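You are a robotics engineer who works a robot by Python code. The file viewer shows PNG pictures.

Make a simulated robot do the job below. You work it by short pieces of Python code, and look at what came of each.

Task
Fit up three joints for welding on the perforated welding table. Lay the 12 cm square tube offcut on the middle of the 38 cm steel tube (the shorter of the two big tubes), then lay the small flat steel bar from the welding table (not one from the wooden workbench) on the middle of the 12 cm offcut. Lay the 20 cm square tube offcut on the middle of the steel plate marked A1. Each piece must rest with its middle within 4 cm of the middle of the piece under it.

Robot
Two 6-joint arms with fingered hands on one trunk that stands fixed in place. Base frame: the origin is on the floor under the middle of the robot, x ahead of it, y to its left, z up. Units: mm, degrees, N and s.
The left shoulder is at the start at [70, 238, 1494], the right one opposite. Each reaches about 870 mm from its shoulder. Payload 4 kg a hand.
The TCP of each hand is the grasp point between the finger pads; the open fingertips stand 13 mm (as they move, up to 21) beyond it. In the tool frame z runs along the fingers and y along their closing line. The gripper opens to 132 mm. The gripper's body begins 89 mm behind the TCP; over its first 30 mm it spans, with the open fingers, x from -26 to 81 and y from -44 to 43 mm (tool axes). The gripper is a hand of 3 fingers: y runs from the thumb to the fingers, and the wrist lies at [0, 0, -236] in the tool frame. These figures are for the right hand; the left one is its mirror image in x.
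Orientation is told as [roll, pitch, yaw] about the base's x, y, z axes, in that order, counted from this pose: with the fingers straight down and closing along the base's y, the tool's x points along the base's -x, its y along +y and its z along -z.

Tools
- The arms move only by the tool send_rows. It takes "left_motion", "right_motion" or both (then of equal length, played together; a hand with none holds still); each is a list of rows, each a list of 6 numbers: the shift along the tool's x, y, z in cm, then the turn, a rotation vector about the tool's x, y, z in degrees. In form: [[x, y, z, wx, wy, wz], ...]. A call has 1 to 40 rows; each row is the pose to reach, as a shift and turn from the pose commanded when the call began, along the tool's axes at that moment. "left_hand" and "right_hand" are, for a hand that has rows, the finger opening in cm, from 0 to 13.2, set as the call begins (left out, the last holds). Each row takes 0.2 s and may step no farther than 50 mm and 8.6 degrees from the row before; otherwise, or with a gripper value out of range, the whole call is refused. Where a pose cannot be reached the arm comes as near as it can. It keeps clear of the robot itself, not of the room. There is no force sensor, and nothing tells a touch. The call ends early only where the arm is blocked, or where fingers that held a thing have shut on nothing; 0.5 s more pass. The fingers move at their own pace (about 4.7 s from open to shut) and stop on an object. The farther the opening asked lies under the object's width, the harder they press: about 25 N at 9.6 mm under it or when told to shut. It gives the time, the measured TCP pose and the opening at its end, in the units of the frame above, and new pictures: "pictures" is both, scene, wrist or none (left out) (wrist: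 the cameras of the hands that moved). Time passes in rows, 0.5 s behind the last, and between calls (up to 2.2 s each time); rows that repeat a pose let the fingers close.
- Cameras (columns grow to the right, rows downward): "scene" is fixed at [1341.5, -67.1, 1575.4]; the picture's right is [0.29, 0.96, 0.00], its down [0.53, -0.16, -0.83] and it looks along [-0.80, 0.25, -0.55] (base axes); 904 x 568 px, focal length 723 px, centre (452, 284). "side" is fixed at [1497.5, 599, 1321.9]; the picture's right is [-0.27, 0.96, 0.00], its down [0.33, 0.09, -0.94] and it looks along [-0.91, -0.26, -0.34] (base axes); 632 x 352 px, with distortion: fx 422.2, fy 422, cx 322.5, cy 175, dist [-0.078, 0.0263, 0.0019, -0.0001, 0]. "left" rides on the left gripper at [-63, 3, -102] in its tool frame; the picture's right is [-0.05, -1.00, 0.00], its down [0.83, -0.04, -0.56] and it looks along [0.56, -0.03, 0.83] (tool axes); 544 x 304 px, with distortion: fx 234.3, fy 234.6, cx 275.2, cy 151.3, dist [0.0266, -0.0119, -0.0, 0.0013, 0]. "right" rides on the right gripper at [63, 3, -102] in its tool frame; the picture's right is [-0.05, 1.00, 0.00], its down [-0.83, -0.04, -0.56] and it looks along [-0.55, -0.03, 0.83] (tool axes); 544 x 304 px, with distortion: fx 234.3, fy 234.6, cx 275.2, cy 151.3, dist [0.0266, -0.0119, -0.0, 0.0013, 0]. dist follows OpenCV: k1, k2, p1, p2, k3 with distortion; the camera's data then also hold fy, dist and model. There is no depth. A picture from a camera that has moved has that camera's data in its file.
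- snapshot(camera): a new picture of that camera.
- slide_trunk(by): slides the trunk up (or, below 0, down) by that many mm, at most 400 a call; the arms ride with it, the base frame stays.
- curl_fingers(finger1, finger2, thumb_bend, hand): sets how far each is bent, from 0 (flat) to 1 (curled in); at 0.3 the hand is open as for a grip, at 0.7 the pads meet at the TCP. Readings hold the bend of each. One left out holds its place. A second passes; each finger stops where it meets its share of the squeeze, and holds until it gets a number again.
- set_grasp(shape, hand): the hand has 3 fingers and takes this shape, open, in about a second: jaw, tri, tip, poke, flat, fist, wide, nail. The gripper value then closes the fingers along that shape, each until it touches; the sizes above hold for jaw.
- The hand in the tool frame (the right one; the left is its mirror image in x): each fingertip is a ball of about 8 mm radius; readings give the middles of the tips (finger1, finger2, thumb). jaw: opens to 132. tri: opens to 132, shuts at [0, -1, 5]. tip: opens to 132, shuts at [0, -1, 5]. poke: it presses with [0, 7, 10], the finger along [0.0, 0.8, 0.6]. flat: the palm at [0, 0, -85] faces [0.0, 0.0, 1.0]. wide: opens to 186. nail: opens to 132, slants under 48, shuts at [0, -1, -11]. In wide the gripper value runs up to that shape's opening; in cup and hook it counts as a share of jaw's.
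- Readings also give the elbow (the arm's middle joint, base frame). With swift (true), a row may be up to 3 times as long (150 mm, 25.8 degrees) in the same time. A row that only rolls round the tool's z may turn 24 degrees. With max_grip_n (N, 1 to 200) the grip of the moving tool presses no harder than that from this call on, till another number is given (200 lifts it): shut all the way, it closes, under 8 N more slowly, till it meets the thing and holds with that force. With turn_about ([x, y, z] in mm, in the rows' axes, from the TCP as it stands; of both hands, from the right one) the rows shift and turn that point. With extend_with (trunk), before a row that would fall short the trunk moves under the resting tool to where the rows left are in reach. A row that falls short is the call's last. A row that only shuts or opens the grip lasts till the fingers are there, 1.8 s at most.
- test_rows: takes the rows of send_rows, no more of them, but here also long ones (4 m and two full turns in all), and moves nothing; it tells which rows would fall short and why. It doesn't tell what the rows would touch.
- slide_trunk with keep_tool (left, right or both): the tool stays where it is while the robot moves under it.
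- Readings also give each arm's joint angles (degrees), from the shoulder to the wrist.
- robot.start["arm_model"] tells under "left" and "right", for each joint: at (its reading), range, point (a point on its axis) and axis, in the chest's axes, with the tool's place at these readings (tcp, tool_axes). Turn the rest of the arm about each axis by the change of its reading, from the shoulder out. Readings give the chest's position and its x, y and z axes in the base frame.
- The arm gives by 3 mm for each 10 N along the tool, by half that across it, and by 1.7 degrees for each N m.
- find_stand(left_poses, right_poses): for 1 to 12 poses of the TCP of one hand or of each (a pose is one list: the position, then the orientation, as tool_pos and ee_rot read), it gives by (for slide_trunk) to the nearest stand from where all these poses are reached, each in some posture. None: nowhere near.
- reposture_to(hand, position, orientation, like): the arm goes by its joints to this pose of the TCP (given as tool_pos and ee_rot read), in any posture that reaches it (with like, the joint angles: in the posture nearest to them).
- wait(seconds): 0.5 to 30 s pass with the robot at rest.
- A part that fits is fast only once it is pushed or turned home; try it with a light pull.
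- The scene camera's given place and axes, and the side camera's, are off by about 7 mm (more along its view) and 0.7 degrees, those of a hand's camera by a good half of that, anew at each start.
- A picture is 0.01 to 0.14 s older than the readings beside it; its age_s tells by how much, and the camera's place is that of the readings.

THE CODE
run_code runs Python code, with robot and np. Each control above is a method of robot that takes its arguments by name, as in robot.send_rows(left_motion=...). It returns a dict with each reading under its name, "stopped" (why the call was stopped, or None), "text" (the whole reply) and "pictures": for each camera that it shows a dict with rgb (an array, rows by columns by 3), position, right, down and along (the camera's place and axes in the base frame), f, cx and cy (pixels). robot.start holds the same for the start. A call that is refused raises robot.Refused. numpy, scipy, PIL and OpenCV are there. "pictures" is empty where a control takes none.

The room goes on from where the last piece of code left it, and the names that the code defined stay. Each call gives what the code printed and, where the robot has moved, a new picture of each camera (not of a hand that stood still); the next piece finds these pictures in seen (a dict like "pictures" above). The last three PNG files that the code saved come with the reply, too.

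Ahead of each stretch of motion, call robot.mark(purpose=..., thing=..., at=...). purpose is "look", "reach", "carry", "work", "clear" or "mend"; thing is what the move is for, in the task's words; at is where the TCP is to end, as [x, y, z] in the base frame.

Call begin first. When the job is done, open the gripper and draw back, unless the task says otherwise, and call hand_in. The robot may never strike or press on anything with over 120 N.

Request:
begin()

```text
The code runs in /workdir/runs/start0.
clock: 0.0
left_tool_pos: [334.1, 365.2, 1156.1]
left_ee_rot: [0.0, 0.1, 0.1]
left_gripper_width: 132.0
left_shape: jaw
left_bend: [0.3, 0.3, 0.3]
left_fingertips: [[-12.9, 74.6, 4.6], [11.6, 73.9, 4.8], [-0.5, -74.8, 4.0]]
left_joint angles: [-20.1, 88.1, 0.0, 133.3, -105.4, 76.8, -45.3]
left_elbow: [94.6, 558.7, 1470.1]
right_tool_pos: [657.3, -237.0, 1160.6]
right_ee_rot: [-0.1, 0.0, -0.1]
right_gripper_width: 132.0
right_shape: jaw
right_bend: [0.3, 0.3, 0.3]
right_fingertips: [[12.2, 73.7, 5.0], [-11.8, 73.7, 4.5], [0.5, -75.3, 4.3]]
right_joint angles: [53.2, 0.0, 0.0, 55.3, 0.0, -108.4, -90.0]
right_elbow: [345.7, -238.3, 1329.0]
trunk travel left (down, up): [-940.0, 0.0]
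chest position: [3.3, 0.5, 1492.9]
chest axes: [[1.0, 0.0, -0.0026], [0.0, 1.0, -0.0009], [0.0026, 0.0009, 1.0]]
at 0 s; pictures: scene, right, left, side
```

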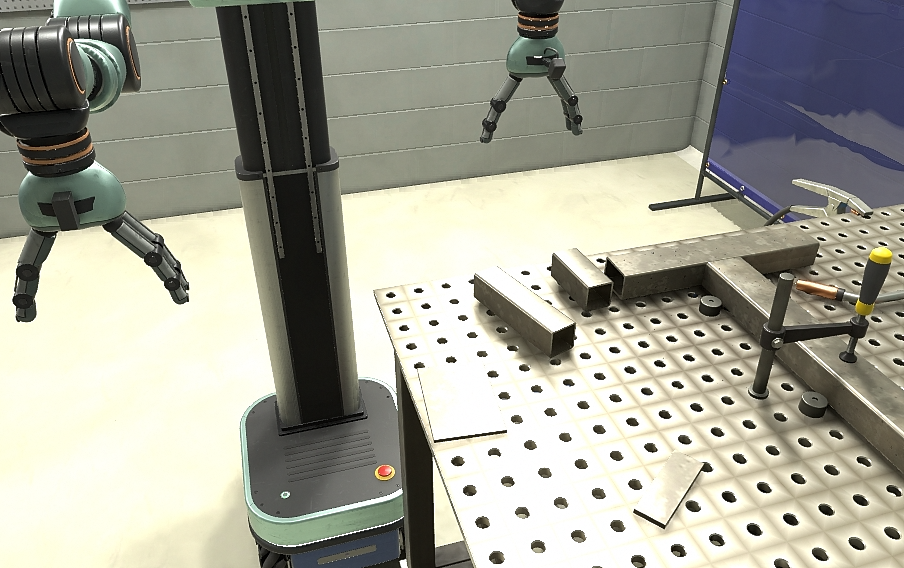

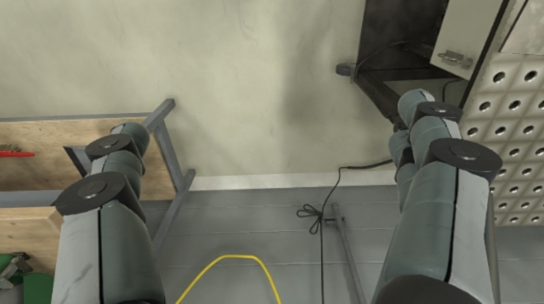

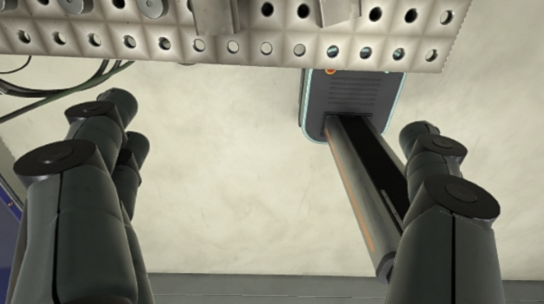

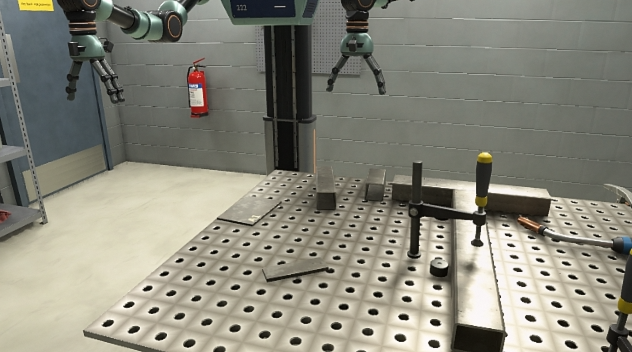

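```python
import cv2, os
from PIL import Image
S=robot.start
print(S.keys())
print(S['arm_model'])
for k,v in S['pictures'].items():
    print(k,{a:b for a,b in v.items() if a!='rgb'})
print(os.listdir('.'))
def crop(img,x0,y0,x1,y1,s,name,gamma=1.0):
    a=img[y0:y1,x0:x1]
    a=(255*(a/255.)**gamma).astype(np.uint8)
    a=cv2.resize(a,None,fx=s,fy=s,interpolation=cv2.INTER_CUBIC)
    Image.fromarray(a).save(name)
P0=S['pictures']
crop(P0['scene']['rgb'],360,200,904,568,3,'a.png',1.5)
crop(P0['side']['rgb'],60,140,632,352,3,'b.png')
```

```text
dict_keys(['stopped', 'text', 'clock', 'left_tool_pos', 'left_ee_rot', 'left_gripper_width', 'left_shape', 'left_bend', 'left_fingertips', 'left_joint angles', 'left_elbow', 'right_tool_pos', 'right_ee_rot', 'right_gripper_width', 'right_shape', 'right_bend', 'right_fingertips', 'right_joint angles', 'right_elbow', 'trunk travel left (down, up)', 'chest position', 'chest axes', 'pictures', 'arm_model'])
{'left': {'at': [-20.12, 88.1, 0.0, 133.27, -105.42, 76.76, -45.28], 'range': [[-66.0, 170.0], [-23.0, 147.0], [0.0, 0.0], [2.0, 144.0], [-164.0, 164.0], [-115.0, 115.0], [-172.0, 172.0]], 'point': [[66.1, 166.5, 0.8], [66.1, 236.3, 0.8], [65.0, 332.4, -2.1], [90.6, 556.6, -19.1], [179.5, 509.3, -49.7], [327.9, 362.4, -98.7], [328.1, 362.5, -153.7]], 'axis': [[0.0, -1.0, -0.0009], [0.9399, 0.0003, -0.3416], [0.0, 0.0, 0.0], [-0.3414, -0.0322, -0.9394], [-0.6921, 0.6848, 0.228], [0.7038, 0.7104, 0.0028], [-0.0027, -0.0013, 1.0]], 'slides': [False, False, False, False, False, False, False], 'tcp': [328.6, 362.7, -335.0], 'tool_axes': [[-1.0, 0.0003, -0.0027], [0.0003, 1.0, 0.0013], [0.0027, 0.0013, -1.0]]}, 'right': {'at': [53.23, -0.01, 0.0, 55.3, -0.04, -108.44, -90.03], 'range': [[-66.0, 170.0], [-23.0, 147.0], [0.0, 0.0], [2.0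, 144.0], [-164.0, 164.0], [-115.0, 115.0], [-172.0, 172.0]], 'point': [[66.1, -169.3, 0.5], [66.1, -239.1, 0.4], [143.2, -239.0, -57.0], [341.2, -238.9, -166.8], [446.4, -238.8, -162.8], [649.6, -238.9, -94.1], [649.8, -238.9, -149.1]], 'axis': [[0.0, -1.0, -0.0009], [-0.5966, 0.0008, -0.8026], [0.0, 0.0, 0.0], [0.0002, -1.0, -0.0011], [0.9473, -0.0002, 0.3202], [0.0, -1.0, -0.0005], [0.0042, 0.0005, -1.0]], 'slides': [False, False, False, False, False, False, False], 'tcp': [650.6, -238.8, -330.5], 'tool_axes': [[-1.0, -0.0004, -0.0042], [-0.0004, 1.0, 0.0005], [0.0042, 0.0005, -1.0]]}}
scene {'position': array([1341.5,  -67.1, 1575.4]), 'right': array([0.2942, 0.9557, 0.    ]), 'down': array([ 0.5281, -0.1625, -0.8335]), 'along': array([-0.7966,  0.2452, -0.5525]), 'f': 722.9, 'cx': 452.0, 'cy': 284.0, 'age_s': 0.047}
right {'position': array([ 593.4, -233.3, 1261.6]), 'right': array([ 0.0519,  0.9987, -0.002 ]), 'down': array([ 0.8312, -0.0422,  0.5543]), 'along': array([ 0.5534, -0.0305, -0.8323]), 'f': 234.3, 'cx': 275.2, 'cy': 151.3, 'fy': 234.6, 'dist': array([ 0.0266, -0.0119, -0.    ,  0.0013,  0.    ]), 'model': 'radial', 'age_s': 0.052}
left {'position': array([ 397.8,  368. , 1258.9]), 'right': array([ 0.0507, -0.9988,  0.0014]), 'down': array([-0.8288, -0.0412,  0.558 ]), 'along': array([-0.5572, -0.0294, -0.8298]), 'f': 234.3, 'cx': 275.2, 'cy': 151.3, 'fy': 234.6, 'dist': array([ 0.0266, -0.0119, -0.    ,  0.0013,  0.    ]), 'model': 'radial', 'age_s': 0.026}
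side {'position': array([1497.5,  599. , 1321.9]), 'right': array([-0.2736,  0.9619,  0.    ]), 'down': array([ 0.3252,  0.0925, -0.9411]), 'along': array([-0.9052, -0.2574, -0.3381]), 'f': 422.2, 'cx': 322.5, 'cy': 175.0, 'fy': 422.0, 'dist': array([-0.078 ,  0.0263,  0.0019, -0.0001,  0.    ]), 'model': 'radial', 'age_s': 0.101}
['now.json', '.link', '.new', '.mark', '.shown', 'printed.txt', 'pics']
at 0 s; pictures: a.png, b.png
```

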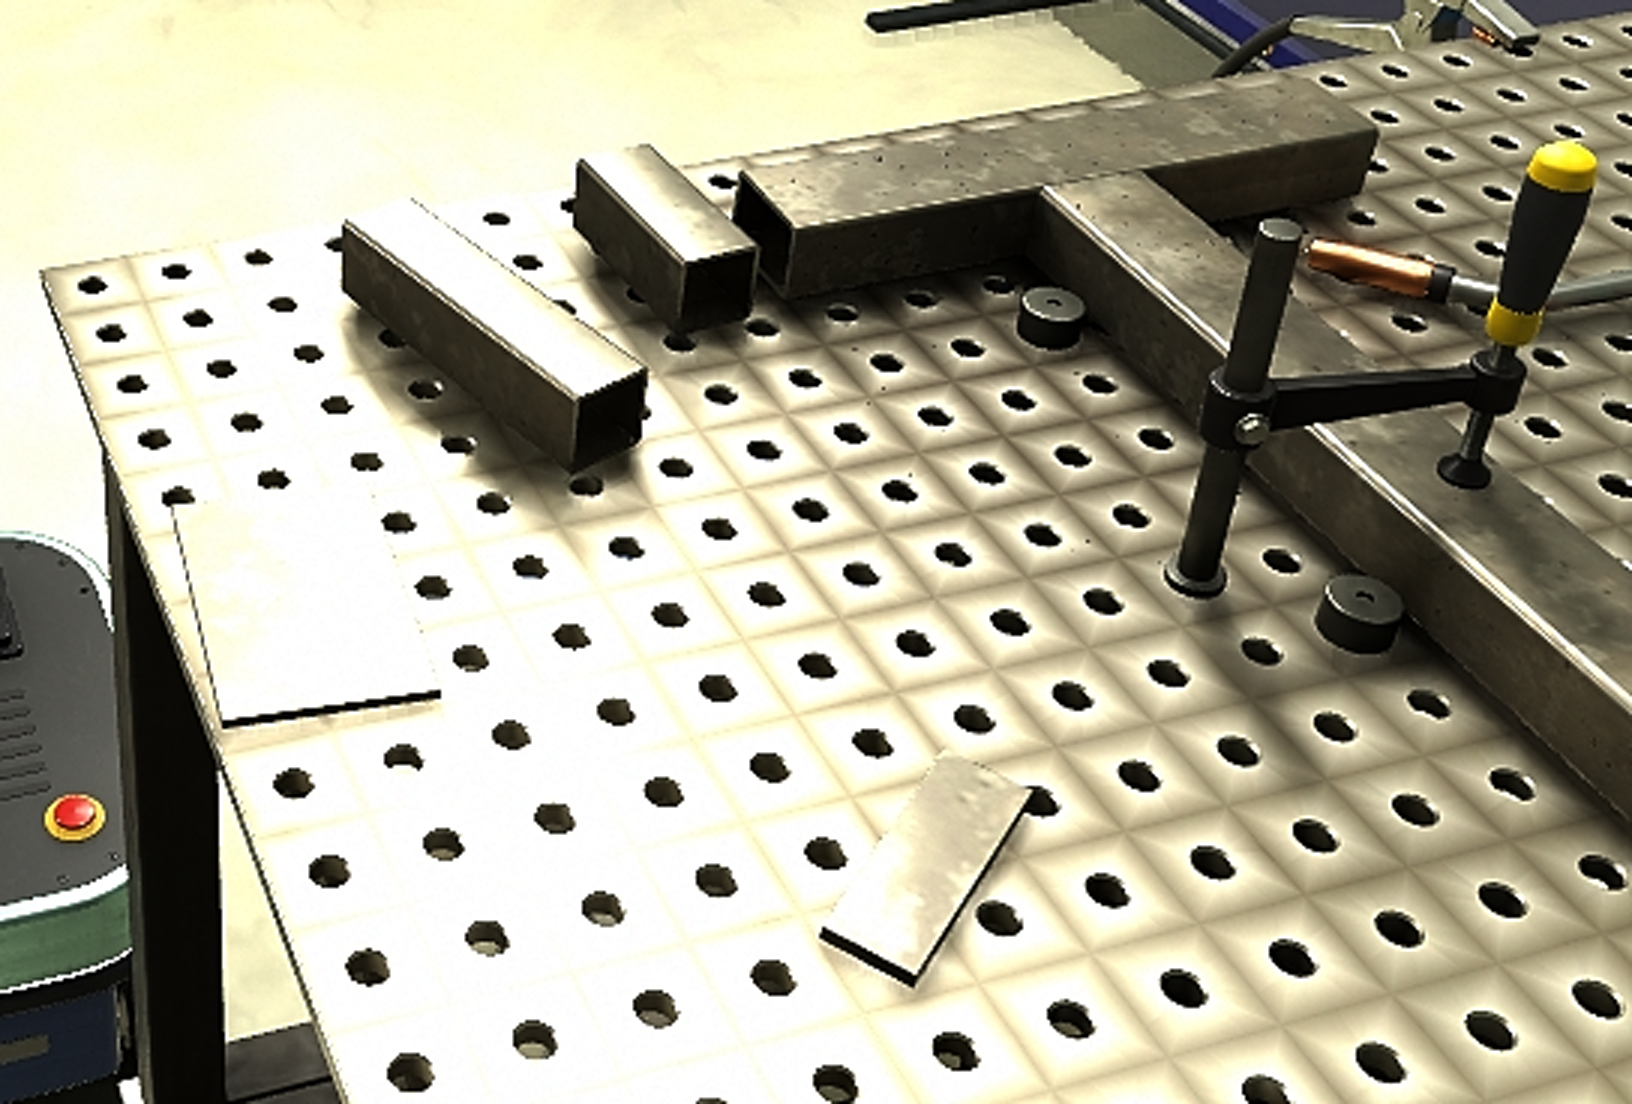

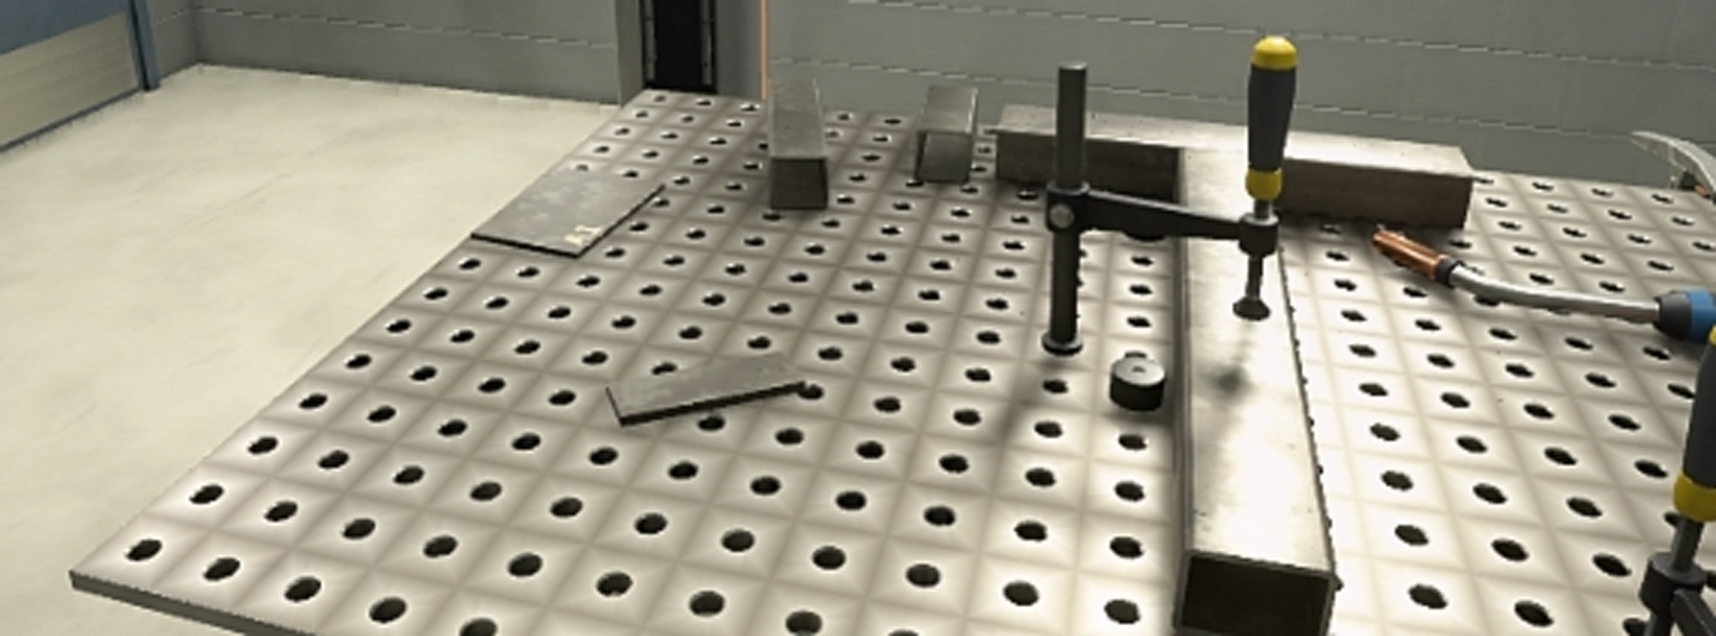

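```python
from scipy.spatial.transform import Rotation as Rot
from scipy.optimize import least_squares
def Kof(c): return np.array([[c['f'],0,c['cx']],[0,c.get('fy',c['f']),c['cy']],[0,0,1.]])
def Rof(c):
    R=np.array([c['right'],c['down'],c['along']],float)
    u,s,vt=np.linalg.svd(R); return u@vt
def ray(c,uv):
    d=c.get('dist',np.zeros(5))
    p=cv2.undistortPoints(np.array([[uv]],float),Kof(c),np.array(d,float))[0,0]
    v=Rof(c).T@np.array([p[0],p[1],1]); return v/np.linalg.norm(v)
def proj(c,X):
    X=np.atleast_2d(np.array(X,float))
    Y=(X-c['position'])@Rof(c).T
    return cv2.projectPoints(Y,np.zeros(3),np.zeros(3),Kof(c),np.array(c.get('dist',np.zeros(5)),float))[0][:,0]
def onz(c,uv,z):
    v=ray(c,uv); return c['position']+v*(z-c['position'][2])/v[2]
def tri(obs):
    A=np.zeros((3,3));b=np.zeros(3)
    for c,uv in obs:
        v=ray(c,uv);M=np.eye(3)-np.outer(v,v);A+=M;b+=M@c['position']
    X=np.linalg.solve(A,b)
    return X,[float(np.linalg.norm(np.cross(X-c['position'],ray(c,uv)))) for c,uv in obs]
np.set_printoptions(precision=1,suppress=True,linewidth=150)
sa=lambda x,y:(360+(x+.5)/3-.5,200+(y+.5)/3-.5)
sb=lambda x,y:(60+(x+.5)/3-.5,140+(y+.5)/3-.5)
sc,sd=P0['scene'],P0['side']
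for n,a,b in [('corner',(42,270),(643,90)),('h00',(92,285),(658,98)),('plate',(222,720),(473,235)),('plate2',(440,690),(578,253)),('bar',(822,930),(608,388)),('bar2',(914,977),(622,418)),('bar3',(1034,789),(805,381)),('tube',(1377,130),(1474,178))]:
    print(n,*tri([(sc,sa(*a)),(sd,sb(*b))]))
crop(P0['left']['rgb'],0,0,544,110,3,'a.png')
crop(P0['right']['rgb'],400,0,544,240,4,'b.png')
```

```text
corner [325.3 106.  886.3] [0.06257422888694088, 0.06257422888678112]
h00 [346.1 130.5 885.8] [1.0784546653024958, 1.078454665302793]
plate [690.9 108.2 885.7] [0.12264236379684341, 0.1226423637966606]
plate2 [702.9 204.8 888.1] [1.0079459864698146, 1.0079459864698874]
bar [868.1 301.7 886.3] [0.3584646956191765, 0.35846469561928046]
bar2 [898.7 324.  887.5] [0.6669897065498881, 0.6669897065502002]
bar3 [831.8 420.2 889.9] [0.5249116333683137, 0.5249116333684777]
tube [480.8 872.5 935.6] [2.0926873980435783, 2.0926873980436396]
at 0 s; pictures: a.png, b.png
```

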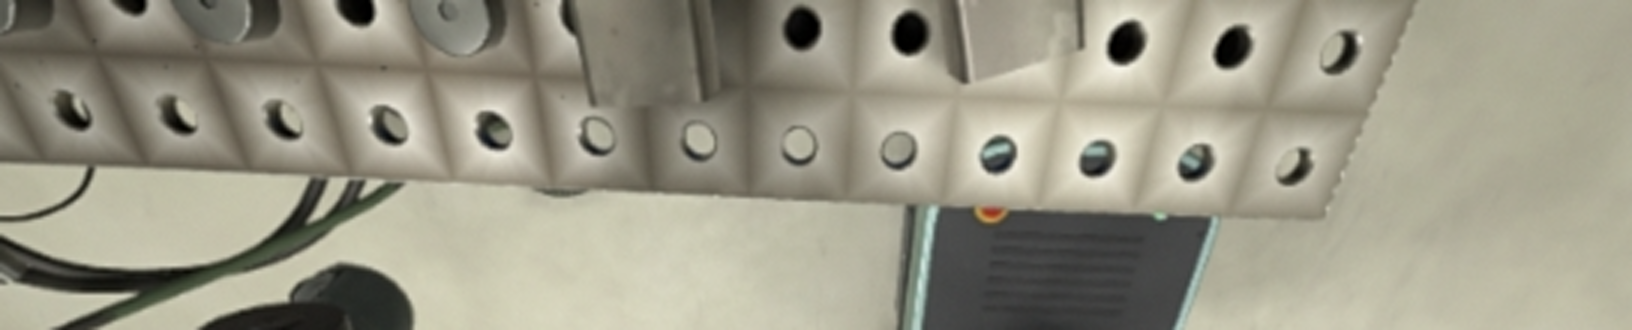

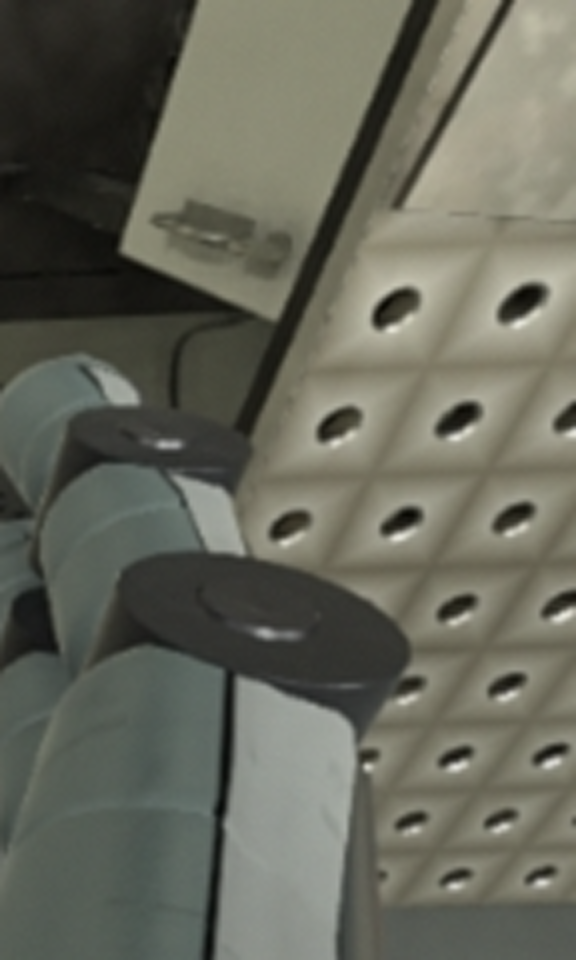

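```python
from scipy import ndimage as ndi
def holes(c,org,z,yaw=0,tol=13):
    g=c['rgb'].astype(float).mean(2)
    bg=cv2.morphologyEx(g.astype(np.float32),cv2.MORPH_CLOSE,np.ones((25,25),np.uint8))
    m=(g<0.5*bg)&(bg>90)
    lab,n=ndi.label(m)
    out=[]
    Rz=Rot.from_euler('z',yaw,degrees=True).as_matrix()
    for i,sl in enumerate(ndi.find_objects(lab)):
        ys,xs=np.nonzero(lab[sl]==i+1); ys=ys+sl[0].start; xs=xs+sl[1].start
        if len(xs)<6 or len(xs)>900: continue
        if xs.min()==0 or ys.min()==0 or xs.max()==g.shape[1]-1 or ys.max()==g.shape[0]-1: continue
        uv=((xs.mean()),(ys.mean()))
        if ray(c,uv)[2]>-0.1: continue
        X=onz(c,uv,z); ij=(Rz.T@(X-[org[0],org[1],z]))[:2]/50; r=np.round(ij)
        if np.abs(ij-r).max()*50>tol or r[0]<0 or r[0]>15 or r[1]<0 or r[1]>23: continue
        t=np.linspace(0,2*np.pi,24,endpoint=False)
        cir=proj(c,X+np.c_[8*np.cos(t),8*np.sin(t),0*t]).astype(np.float32)
        A=cv2.contourArea(cir)
        if not 0.7<len(xs)/A<1.3: continue
        out.append((r[0],r[1],uv[0],uv[1]))
    return np.array(out)
H={}
H['scene']=holes(sc,(350,131),882)
H['side']=holes(sd,(350,131),882,tol=20)
l3=lambda x,y:((x+.5)/3-.5,(y+.5)/3-.5)
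H['left']=np.array([(0,j,*l3(*p)) for j,p in enumerate([(1294,165),(1196,162),(1097,158),(998,154),(898,150),(799,145),(698,140),(597,135),(494,131),(389,125),(284,120),(178,115),(72,110)])]+[(1,j,*l3(*p)) for j,p in [(0,(1339,51)),(1,(1232,47)),(2,(1126,42)),(4,(909,33)),(5,(801,27))]])
r4=lambda x,y:(400+(x+.5)/4-.5,(y+.5)/4-.5)
H['right']=np.array([(i,j,*r4(*p)) for i,j,p in [(8,0,(396,308)),(8,1,(523,303)),(9,0,(339,425)),(9,1,(459,420)),(10,0,(290,526)),(10,1,(402,523)),(10,2,(514,519)),(11,2,(458,609)),(12,3,(507,686)),(13,3,(456,758)),(13,4,(551,755)),(14,3,(411,822)),(14,4,(501,820)),(15,4,(456,879)),(15,5,(541,877))]])
for k in H: print(k,len(H[k]), onz(P0[k],H[k][0,2:],882),H[k][0,:2])
def adj(c,p):
    c=dict(c); R=Rot.from_rotvec(p[3:],degrees=True).as_matrix()
    c['position']=c['position']+p[:3]
    for k in('right','down','along'): c[k]=R@c[k]
    return c
def grid(t,ij):
    return np.c_[ij*50,np.zeros(len(ij))]@Rot.from_euler('z',t[3],degrees=True).as_matrix().T+t[:3]
names=list(H)
def res(x):
    r=[]
    for n,k in enumerate(names):
        p=x[4+6*n:10+6*n]; c=adj(P0[k],p)
        e=(proj(c,grid(x[:4],H[k][:,:2]))-H[k][:,2:]).ravel()/0.5
        r.append(np.sign(e)*np.sqrt(2*np.log1p(e*e/2)))
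        s=1 if k in('scene','side') else .55
        r.append(p[:3]/(5*s)); r.append(p[3:]/(0.45*s))
    return np.concatenate(r)
x0=np.r_[350,131,882,0,np.zeros(24)]
f=least_squares(res,x0); x=f.x
print(np.round(x[:4],2),np.sqrt(np.diag(np.linalg.inv(f.jac.T@f.jac)))[:4]); print(np.round(x[4:].reshape(4,6),2).tolist())
C={k:adj(P0[k],x[4+6*n:10+6*n]) for n,k in enumerate(names)}
ADJ={k:x[4+6*n:10+6*n] for n,k in enumerate(names)}
TAB=x[:4]
for k in names:
    e=np.linalg.norm(proj(C[k],grid(TAB,H[k][:,:2]))-H[k][:,2:],axis=1); print(k,np.median(e),e.max())
```

```text
scene 33 [344.6 375.6 882. ] [-0.  5.]
side 102 [338.2 226.8 882. ] [-0.  2.]
left 18 [331.  129.8 882. ] [0. 0.]
right 15 [722.2 112.4 882. ] [8. 0.]
[323.8 125.4 877.9  -0.2] [1.9 2.1 2.  0.1]
[[7.11, -3.46, 3.53, 0.0, 0.35, 0.32], [1.3, 0.04, 0.03, 0.03, 0.04, -0.1], [-3.09, -1.51, -2.44, -0.26, 0.13, -0.58], [0.55, 2.55, 1.36, 0.23, -0.14, 0.41]]
scene 0.15893995730898133 0.7635513953056758
side 0.16596036086354501 6.541246881497474
left 0.1877712506443288 0.34488752937669914
right 0.11727260196323747 0.21093888527435148
at 0 s; pictures: none, as the robot has not moved
```

```python
crop(sc['rgb'],460,230,660,370,8,'a.png',0.8)
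crop(sd['rgb'],300,155,420,220,12,'b.png',0.8)
crop(sc['rgb'],620,435,720,540,9,'c.png',1.5)
for n,a,b in [('corner',(42,270),(643,90)),('h00',(92,285),(658,98)),('plate',(222,720),(473,235)),('plate2',(440,690),(578,253)),('bar',(822,930),(608,388)),('bar2',(914,977),(622,418)),('bar3',(1034,789),(805,381)),('tube',(1377,130),(1474,178)),('tube',(795,227),(997,131)),('tube',(741,171),(1003,104))]:
    print(n,*tri([(C['scene'],sa(*a)),(C['side'],sb(*b))]))
```

```text
corner [304.9 100.2 880.1] [0.9144069863762749, 0.9144069863765536]
h00 [326.5 125.3 879.8] [0.09799472074260465, 0.09799472074260941]
plate [681.3 104.1 880.9] [0.11229143711845938, 0.11229143711844031]
plate2 [693.7 202.1 883.8] [0.505548360610244, 0.5055483606100143]
bar [862.6 300.5 882.9] [0.12989009844474309, 0.1298900984447886]
bar2 [893.7 323.1 884.3] [0.16937171820498165, 0.16937171820514185]
bar3 [825.3 420.2 886.6] [0.37182829054811156, 0.3718282905482217]
tube [463.5 880.3 931.3] [0.08857106689511972, 0.08857106689523449]
tube [461.9 495.  932. ] [1.0995990164187586, 1.099599016418978]
tube [401.8 492.5 935.1] [0.10742166959643985, 0.10742166959638184]
at 0 s; pictures: a.png, b.png, c.png
```

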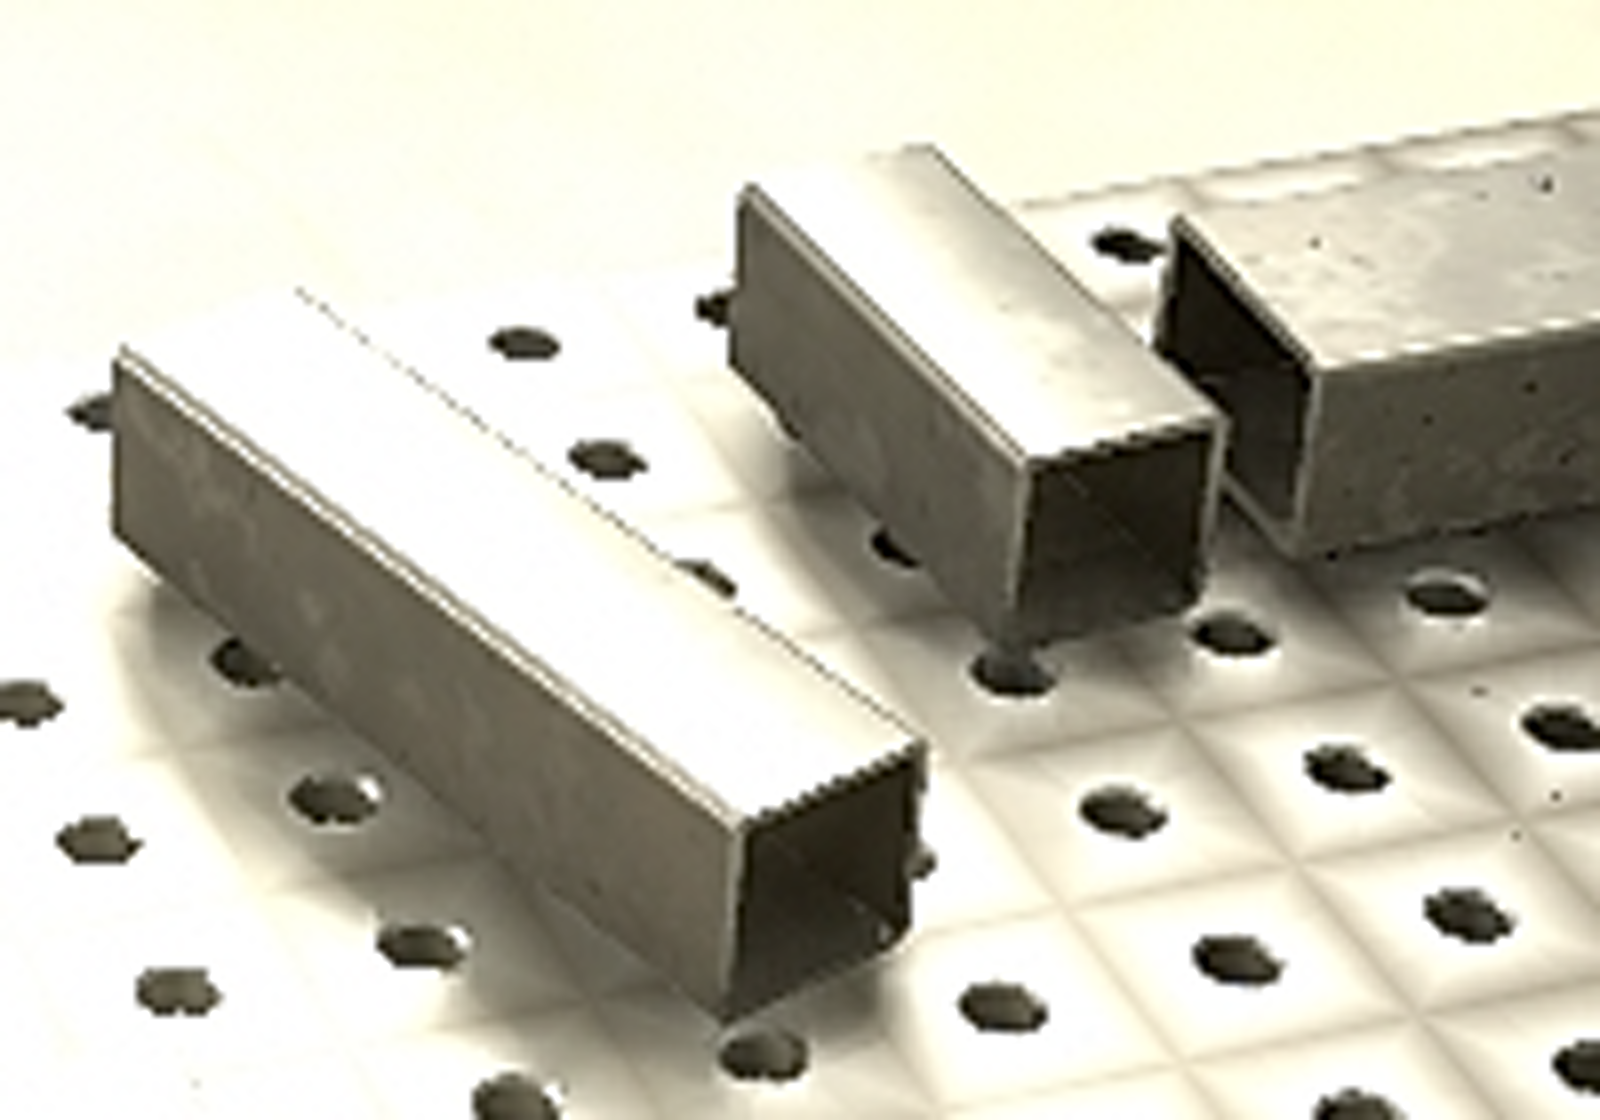

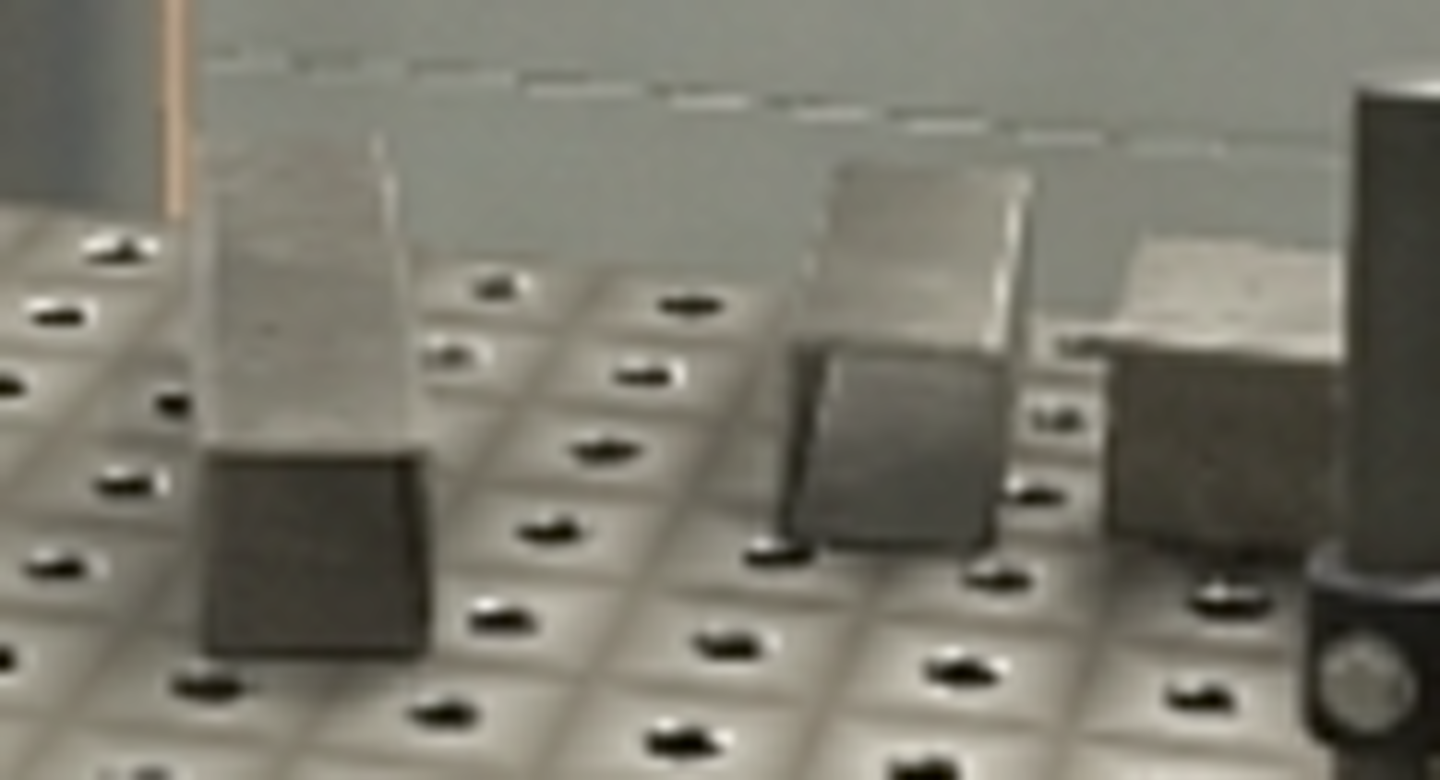

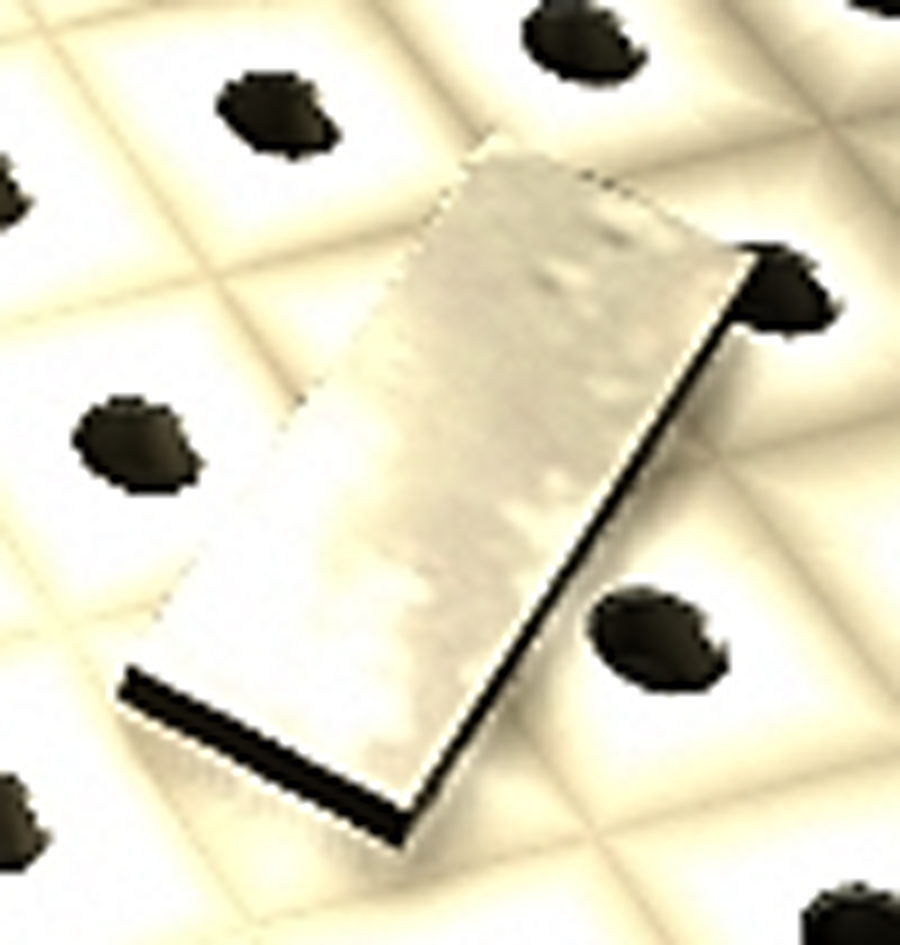

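```python
def cp(x0,y0,s): return lambda x,y:(x0+(x+.5)/s-.5,y0+(y+.5)/s-.5)
A=cp(460,230,8);B=cp(300,155,12);Cc=cp(620,435,9)
ZT=TAB[2]
def box(p,s,z0=None):
    cx,cy,yaw,L,W,Hh=p
    return Rot.from_euler('z',yaw,degrees=True).apply([s[0]*L/2,s[1]*W/2,s[2]*Hh])+[cx,cy,ZT if z0 is None else z0]
def fitbox(obs,p0,z0=None):
    f=least_squares(lambda p:np.concatenate([proj(c,box(p,s,z0))[0]-uv for c,s,uv in obs]),p0)
    print(f.x,'res',np.abs(f.fun).max()); return f.x
c1,c2,c3=C['scene'],C['side'],C['left']
o12=fitbox([(c1,(-1,-1,1),A(742,185)),(c1,(-1,1,1),A(930,140)),(c1,(1,-1,1),A(1020,460)),(c1,(1,1,1),A(1222,408)),(c1,(1,-1,0),A(1005,655)),(c1,(1,1,0),A(1203,603)),(c1,(-1,-1,0),A(728,368)),
 (c2,(1,-1,1),B(790,340)),(c2,(1,1,1),B(1015,350)),(c2,(1,1,0),B(997,553)),(c2,(-1,1,1),B(1030,170)),(c2,(-1,-1,1),B(832,162)),(c3,(-1,1,1),l3(592,107)),(c3,(-1,-1,1),l3(706,101))],[420,440,0,120,40,40])
o20=fitbox([(c1,(-1,-1,1),A(116,348)),(c1,(-1,1,1),A(298,286)),(c1,(1,-1,1),A(735,826)),(c1,(1,1,1),A(926,737)),(c1,(1,-1,0),A(726,1027)),(c1,(1,1,0),A(910,940)),(c1,(-1,-1,0),A(114,535)),
 (c2,(1,-1,1),B(197,450)),(c2,(1,1,1),B(428,448)),(c2,(1,1,0),B(432,657)),(c2,(1,-1,0),B(200,658)),(c3,(-1,1,1),l3(967,83)),(c3,(-1,-1,1),l3(1083,49))],[470,300,15,200,40,40])
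bar=fitbox([(c1,(-1,1,1),Cc(128,662)),(c1,(-1,-1,1),Cc(407,815)),(c1,(1,-1,1),Cc(759,256)),(c1,(1,1,1),Cc(495,130)),(c1,(-1,1,0),Cc(119,698)),(c1,(-1,-1,0),Cc(402,850)),(c2,(-1,1,1),sb(608,388)),(c2,(-1,-1,1),sb(622,418))],[845,360,125,120,40,6])
tube=fitbox([(c1,(-1,1,1),A(1176,212)),(c1,(-1,-1,1),A(1318,368)),(c1,(-1,-1,0),A(1298,560)),(c1,(1,-1,1),sa(1377,130)),(c1,(1,-1,0),sa(1362,192)),(c2,(1,-1,1),sb(1474,178)),(c2,(1,-1,0),sb(1466,227)),(c2,(1,1,1),sb(1459,147)),(c2,(-1,1,1),B(1143,237)),(c2,(-1,-1,1),B(1110,340)),(c2,(-1,-1,0),B(1108,545))],[430,690,90,380,80,40])
pl=fitbox([(c1,(1,-1,1),sa(222,720)),(c1,(1,1,1),sa(440,689)),(c1,(-1,-1,1),sa(173,506)),(c1,(1,-1,0),sa(223,728)),(c1,(1,1,0),sa(440,697)),(c2,(1,-1,1),sb(473,235)),(c2,(1,1,1),sb(578,253)),(c2,(-1,1,1),sb(664,182)),(c2,(-1,-1,1),sb(562,167))],[610,145,7,150,100,5])
print('post top',tri([(c1,sa(1280,229)),(c2,sb(1072,66))]))
print('handle top',tri([(c1,sa(1565,146)),(c2,sb(1274,38))]))
```

```text
[406.3 443.7   5.7 118.7  48.   49.6] res 0.743757399301785
[462.5 313.   17.4 199.8  47.2  49.4] res 1.1097405341577087
[842.7 361.  125.8 120.5  39.4   6.5] res 0.8665958980467963
[423.4 691.9  90.1 388.5  66.7  51.2] res 2.9624331455240736
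[614.9 160.3  -5.6 147.6  98.8   5.7] res 1.2990510919218536
post top (array([ 723.4,  565.5, 1078.2]), [0.29435455424470897, 0.294354554244643])
handle top (array([ 745.4,  681.3, 1112.4]), [0.1763424406437872, 0.17634244064393895])
at 0 s; pictures: none, as the robot has not moved
```

```python
AM=S['arm_model']['left']
CH0=np.array(S['chest position']);CHA=np.array(S['chest axes']).T
R0=np.diag([-1.,1,-1])
def RR(rpy): return Rot.from_euler('xyz',rpy,degrees=True).as_matrix()@R0
def rpy(R): return Rot.from_matrix(R@R0.T).as_euler('xyz',degrees=True)
def fk(q,dz=0):
    R=np.eye(3);t=np.zeros(3);pts=[]
    for i in range(7):
        p=np.array(AM['point'][i]);a=np.array(AM['axis'][i])
        pts.append(R@p+t)
        if i==2: continue
        Ri=Rot.from_rotvec(a/np.linalg.norm(a)*np.radians(q[i]-AM['at'][i])).as_matrix()
        t=t+R@(p-Ri@p);R=R@Ri
    w=lambda p:CHA@p+CH0+[0,0,dz]
    return w(R@AM['tcp']+t),CHA@R@np.array(AM['tool_axes']).T,[w(p) for p in pts]
rng=np.array(AM['range']);act=[0,1,3,4,5,6]
def ik(p,R,dz,q0):
    def r(x):
        q=np.zeros(7);q[act]=x;a,b,_=fk(q,dz)
        return np.r_[a-p,300*Rot.from_matrix(b@R.T).as_rotvec()]
    f=least_squares(r,np.clip(np.array(q0)[act],rng[act,0]+.01,rng[act,1]-.01),bounds=(rng[act,0],rng[act,1]))
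    q=np.zeros(7);q[act]=f.x
    return q,np.linalg.norm(f.fun)
q0=np.array(S['left_joint angles'])
print(fk(q0)[0],rpy(fk(q0)[1]))
def allik(p,R,dz,n=14):
    out=[];rs=np.random.RandomState(0)
    for k in range(n):
        q,e=ik(np.array(p,float),R,dz,q0 if k==0 else rs.uniform(rng[:,0],rng[:,1]))
        if e<1 and not any(np.abs(q-o).max()<3 for o in out): out.append(q)
    return out
for nm,p,o,dzs in [('g12',[406,444,910],[0,0,5.7],[0,-150,-300]),('p12',[424,690,962],[0,0,90],[0,-150,-300]),('p12b',[424,690,962],[0,0,-90],[-150]),('bar',[843,361,897],[0,-52,35.8],[-350,-400]),('pbar',[424,690,997],[0,-52,0],[-200,-400]),('g20',[462,313,905],[0,0,17.4],[-100,-250]),('p20',[615,160,911],[0,0,-5.6],[-100,-250])]:
    for dz in dzs:
        print(nm,dz)
        for q in allik(p,RR(o),dz): print('    ',q,'elbow',fk(q,dz)[2][3])
crop(sc['rgb'],0,130,210,340,5,'a.png',0.7)
crop(sc['rgb'],460,0,610,150,7,'b.png',0.7)
crop(sc['rgb'],590,205,840,325,6,'c.png',0.8)
```

```text
[ 330.9  362.8 1156.8] [ 0.   0.  -0.1]
g12 0
     [   0.2   30.7    0.    79.9 -148.9   81.6  -89.5] elbow [ 100.5  400.6 1218. ]
     [  0.2  30.7   0.   79.9  31.1 -81.5  90.5] elbow [ 100.5  400.5 1218. ]
g12 -150
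     [-58.5 131.6   0.  103.3 -70.   24.5 -59.9] elbow [ 266.6  476.3 1429. ]
     [  -2.2   48.4    0.   103.3 -131.2   96.6  -74.3] elbow [  91.3  476.3 1129.5]
     [ -2.2  48.3   0.  103.2  48.7 -96.6 105.6] elbow [  91.3  476.2 1129.3]
g12 -300
     [   5.3   69.5    0.   113.7 -106.9  103.   -61.6] elbow [ 109.5  536.9 1084.1]
     [-21.2 110.6   0.  113.7 -79.9  62.5 -59.2] elbow [ 138.   536.8 1287.5]
     [   5.3   69.4    0.   113.6   73.  -103.   118.4] elbow [ 109.6  536.7 1083.7]
p12 0
p12 -150
     [  23.3   58.9    0.    54.2 -128.1   92.5  -30.1] elbow [ 162.5  511.1 1203.1]
     [ 23.3  58.9   0.   54.1  51.9 -92.5 149.9] elbow [ 162.6  511.1 1203. ]
p12 -300
     [-32.9 113.5   0.   62.2 -54.5  71.1 -26.9] elbow [ 163.9  530.7 1284.2]
     [  34.5   66.5    0.    62.2 -126.3  110.4  -27.1] elbow [ 166.4  530.8 1105.1]
     [-32.9 113.5   0.   62.2 125.5 -71.  153.1] elbow [ 163.9  530.7 1284.2]
     [  34.5   66.5    0.    62.2   53.7 -110.4  152.8] elbow [ 166.5  530.7 1105. ]
p12b -150
     [ 23.4  58.8   0.   54.1  51.8 -92.5 -30.1] elbow [ 162.7  511.  1203. ]
bar -350
     [ 66.5   1.4   0.   28.8 147.   53.9 -45.7] elbow [ 375.2  244.7 1043.2]
     [ 66.5   1.4   0.   28.7 -33.  -53.9 134.4] elbow [ 375.3  244.8 1043.3]
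bar -400
     [ 68.1   1.5   0.   34.7 149.6  60.3 -50.4] elbow [ 377.9  244.9 1001.6]
     [ 68.1   1.5   0.   34.7 -30.4 -60.2 129.6] elbow [ 377.9  245.  1001.7]
pbar -200
pbar -400
g20 -100
     [   9.3   13.7    0.    95.3   14.  -104.4  108.7] elbow [ 149.2  312.7 1090.9]
g20 -250
p20 -100
     [ 41.2  -8.    0.   49.   -6.  -90.5  89.7] elbow [ 301.   192.  1174.3]
p20 -250
     [  45.7   -9.5    0.    68.5   -7.3 -114.4   88.2] elbow [ 316.5  183.7 1044. ]
at 0 s; pictures: a.png, b.png, c.png
```

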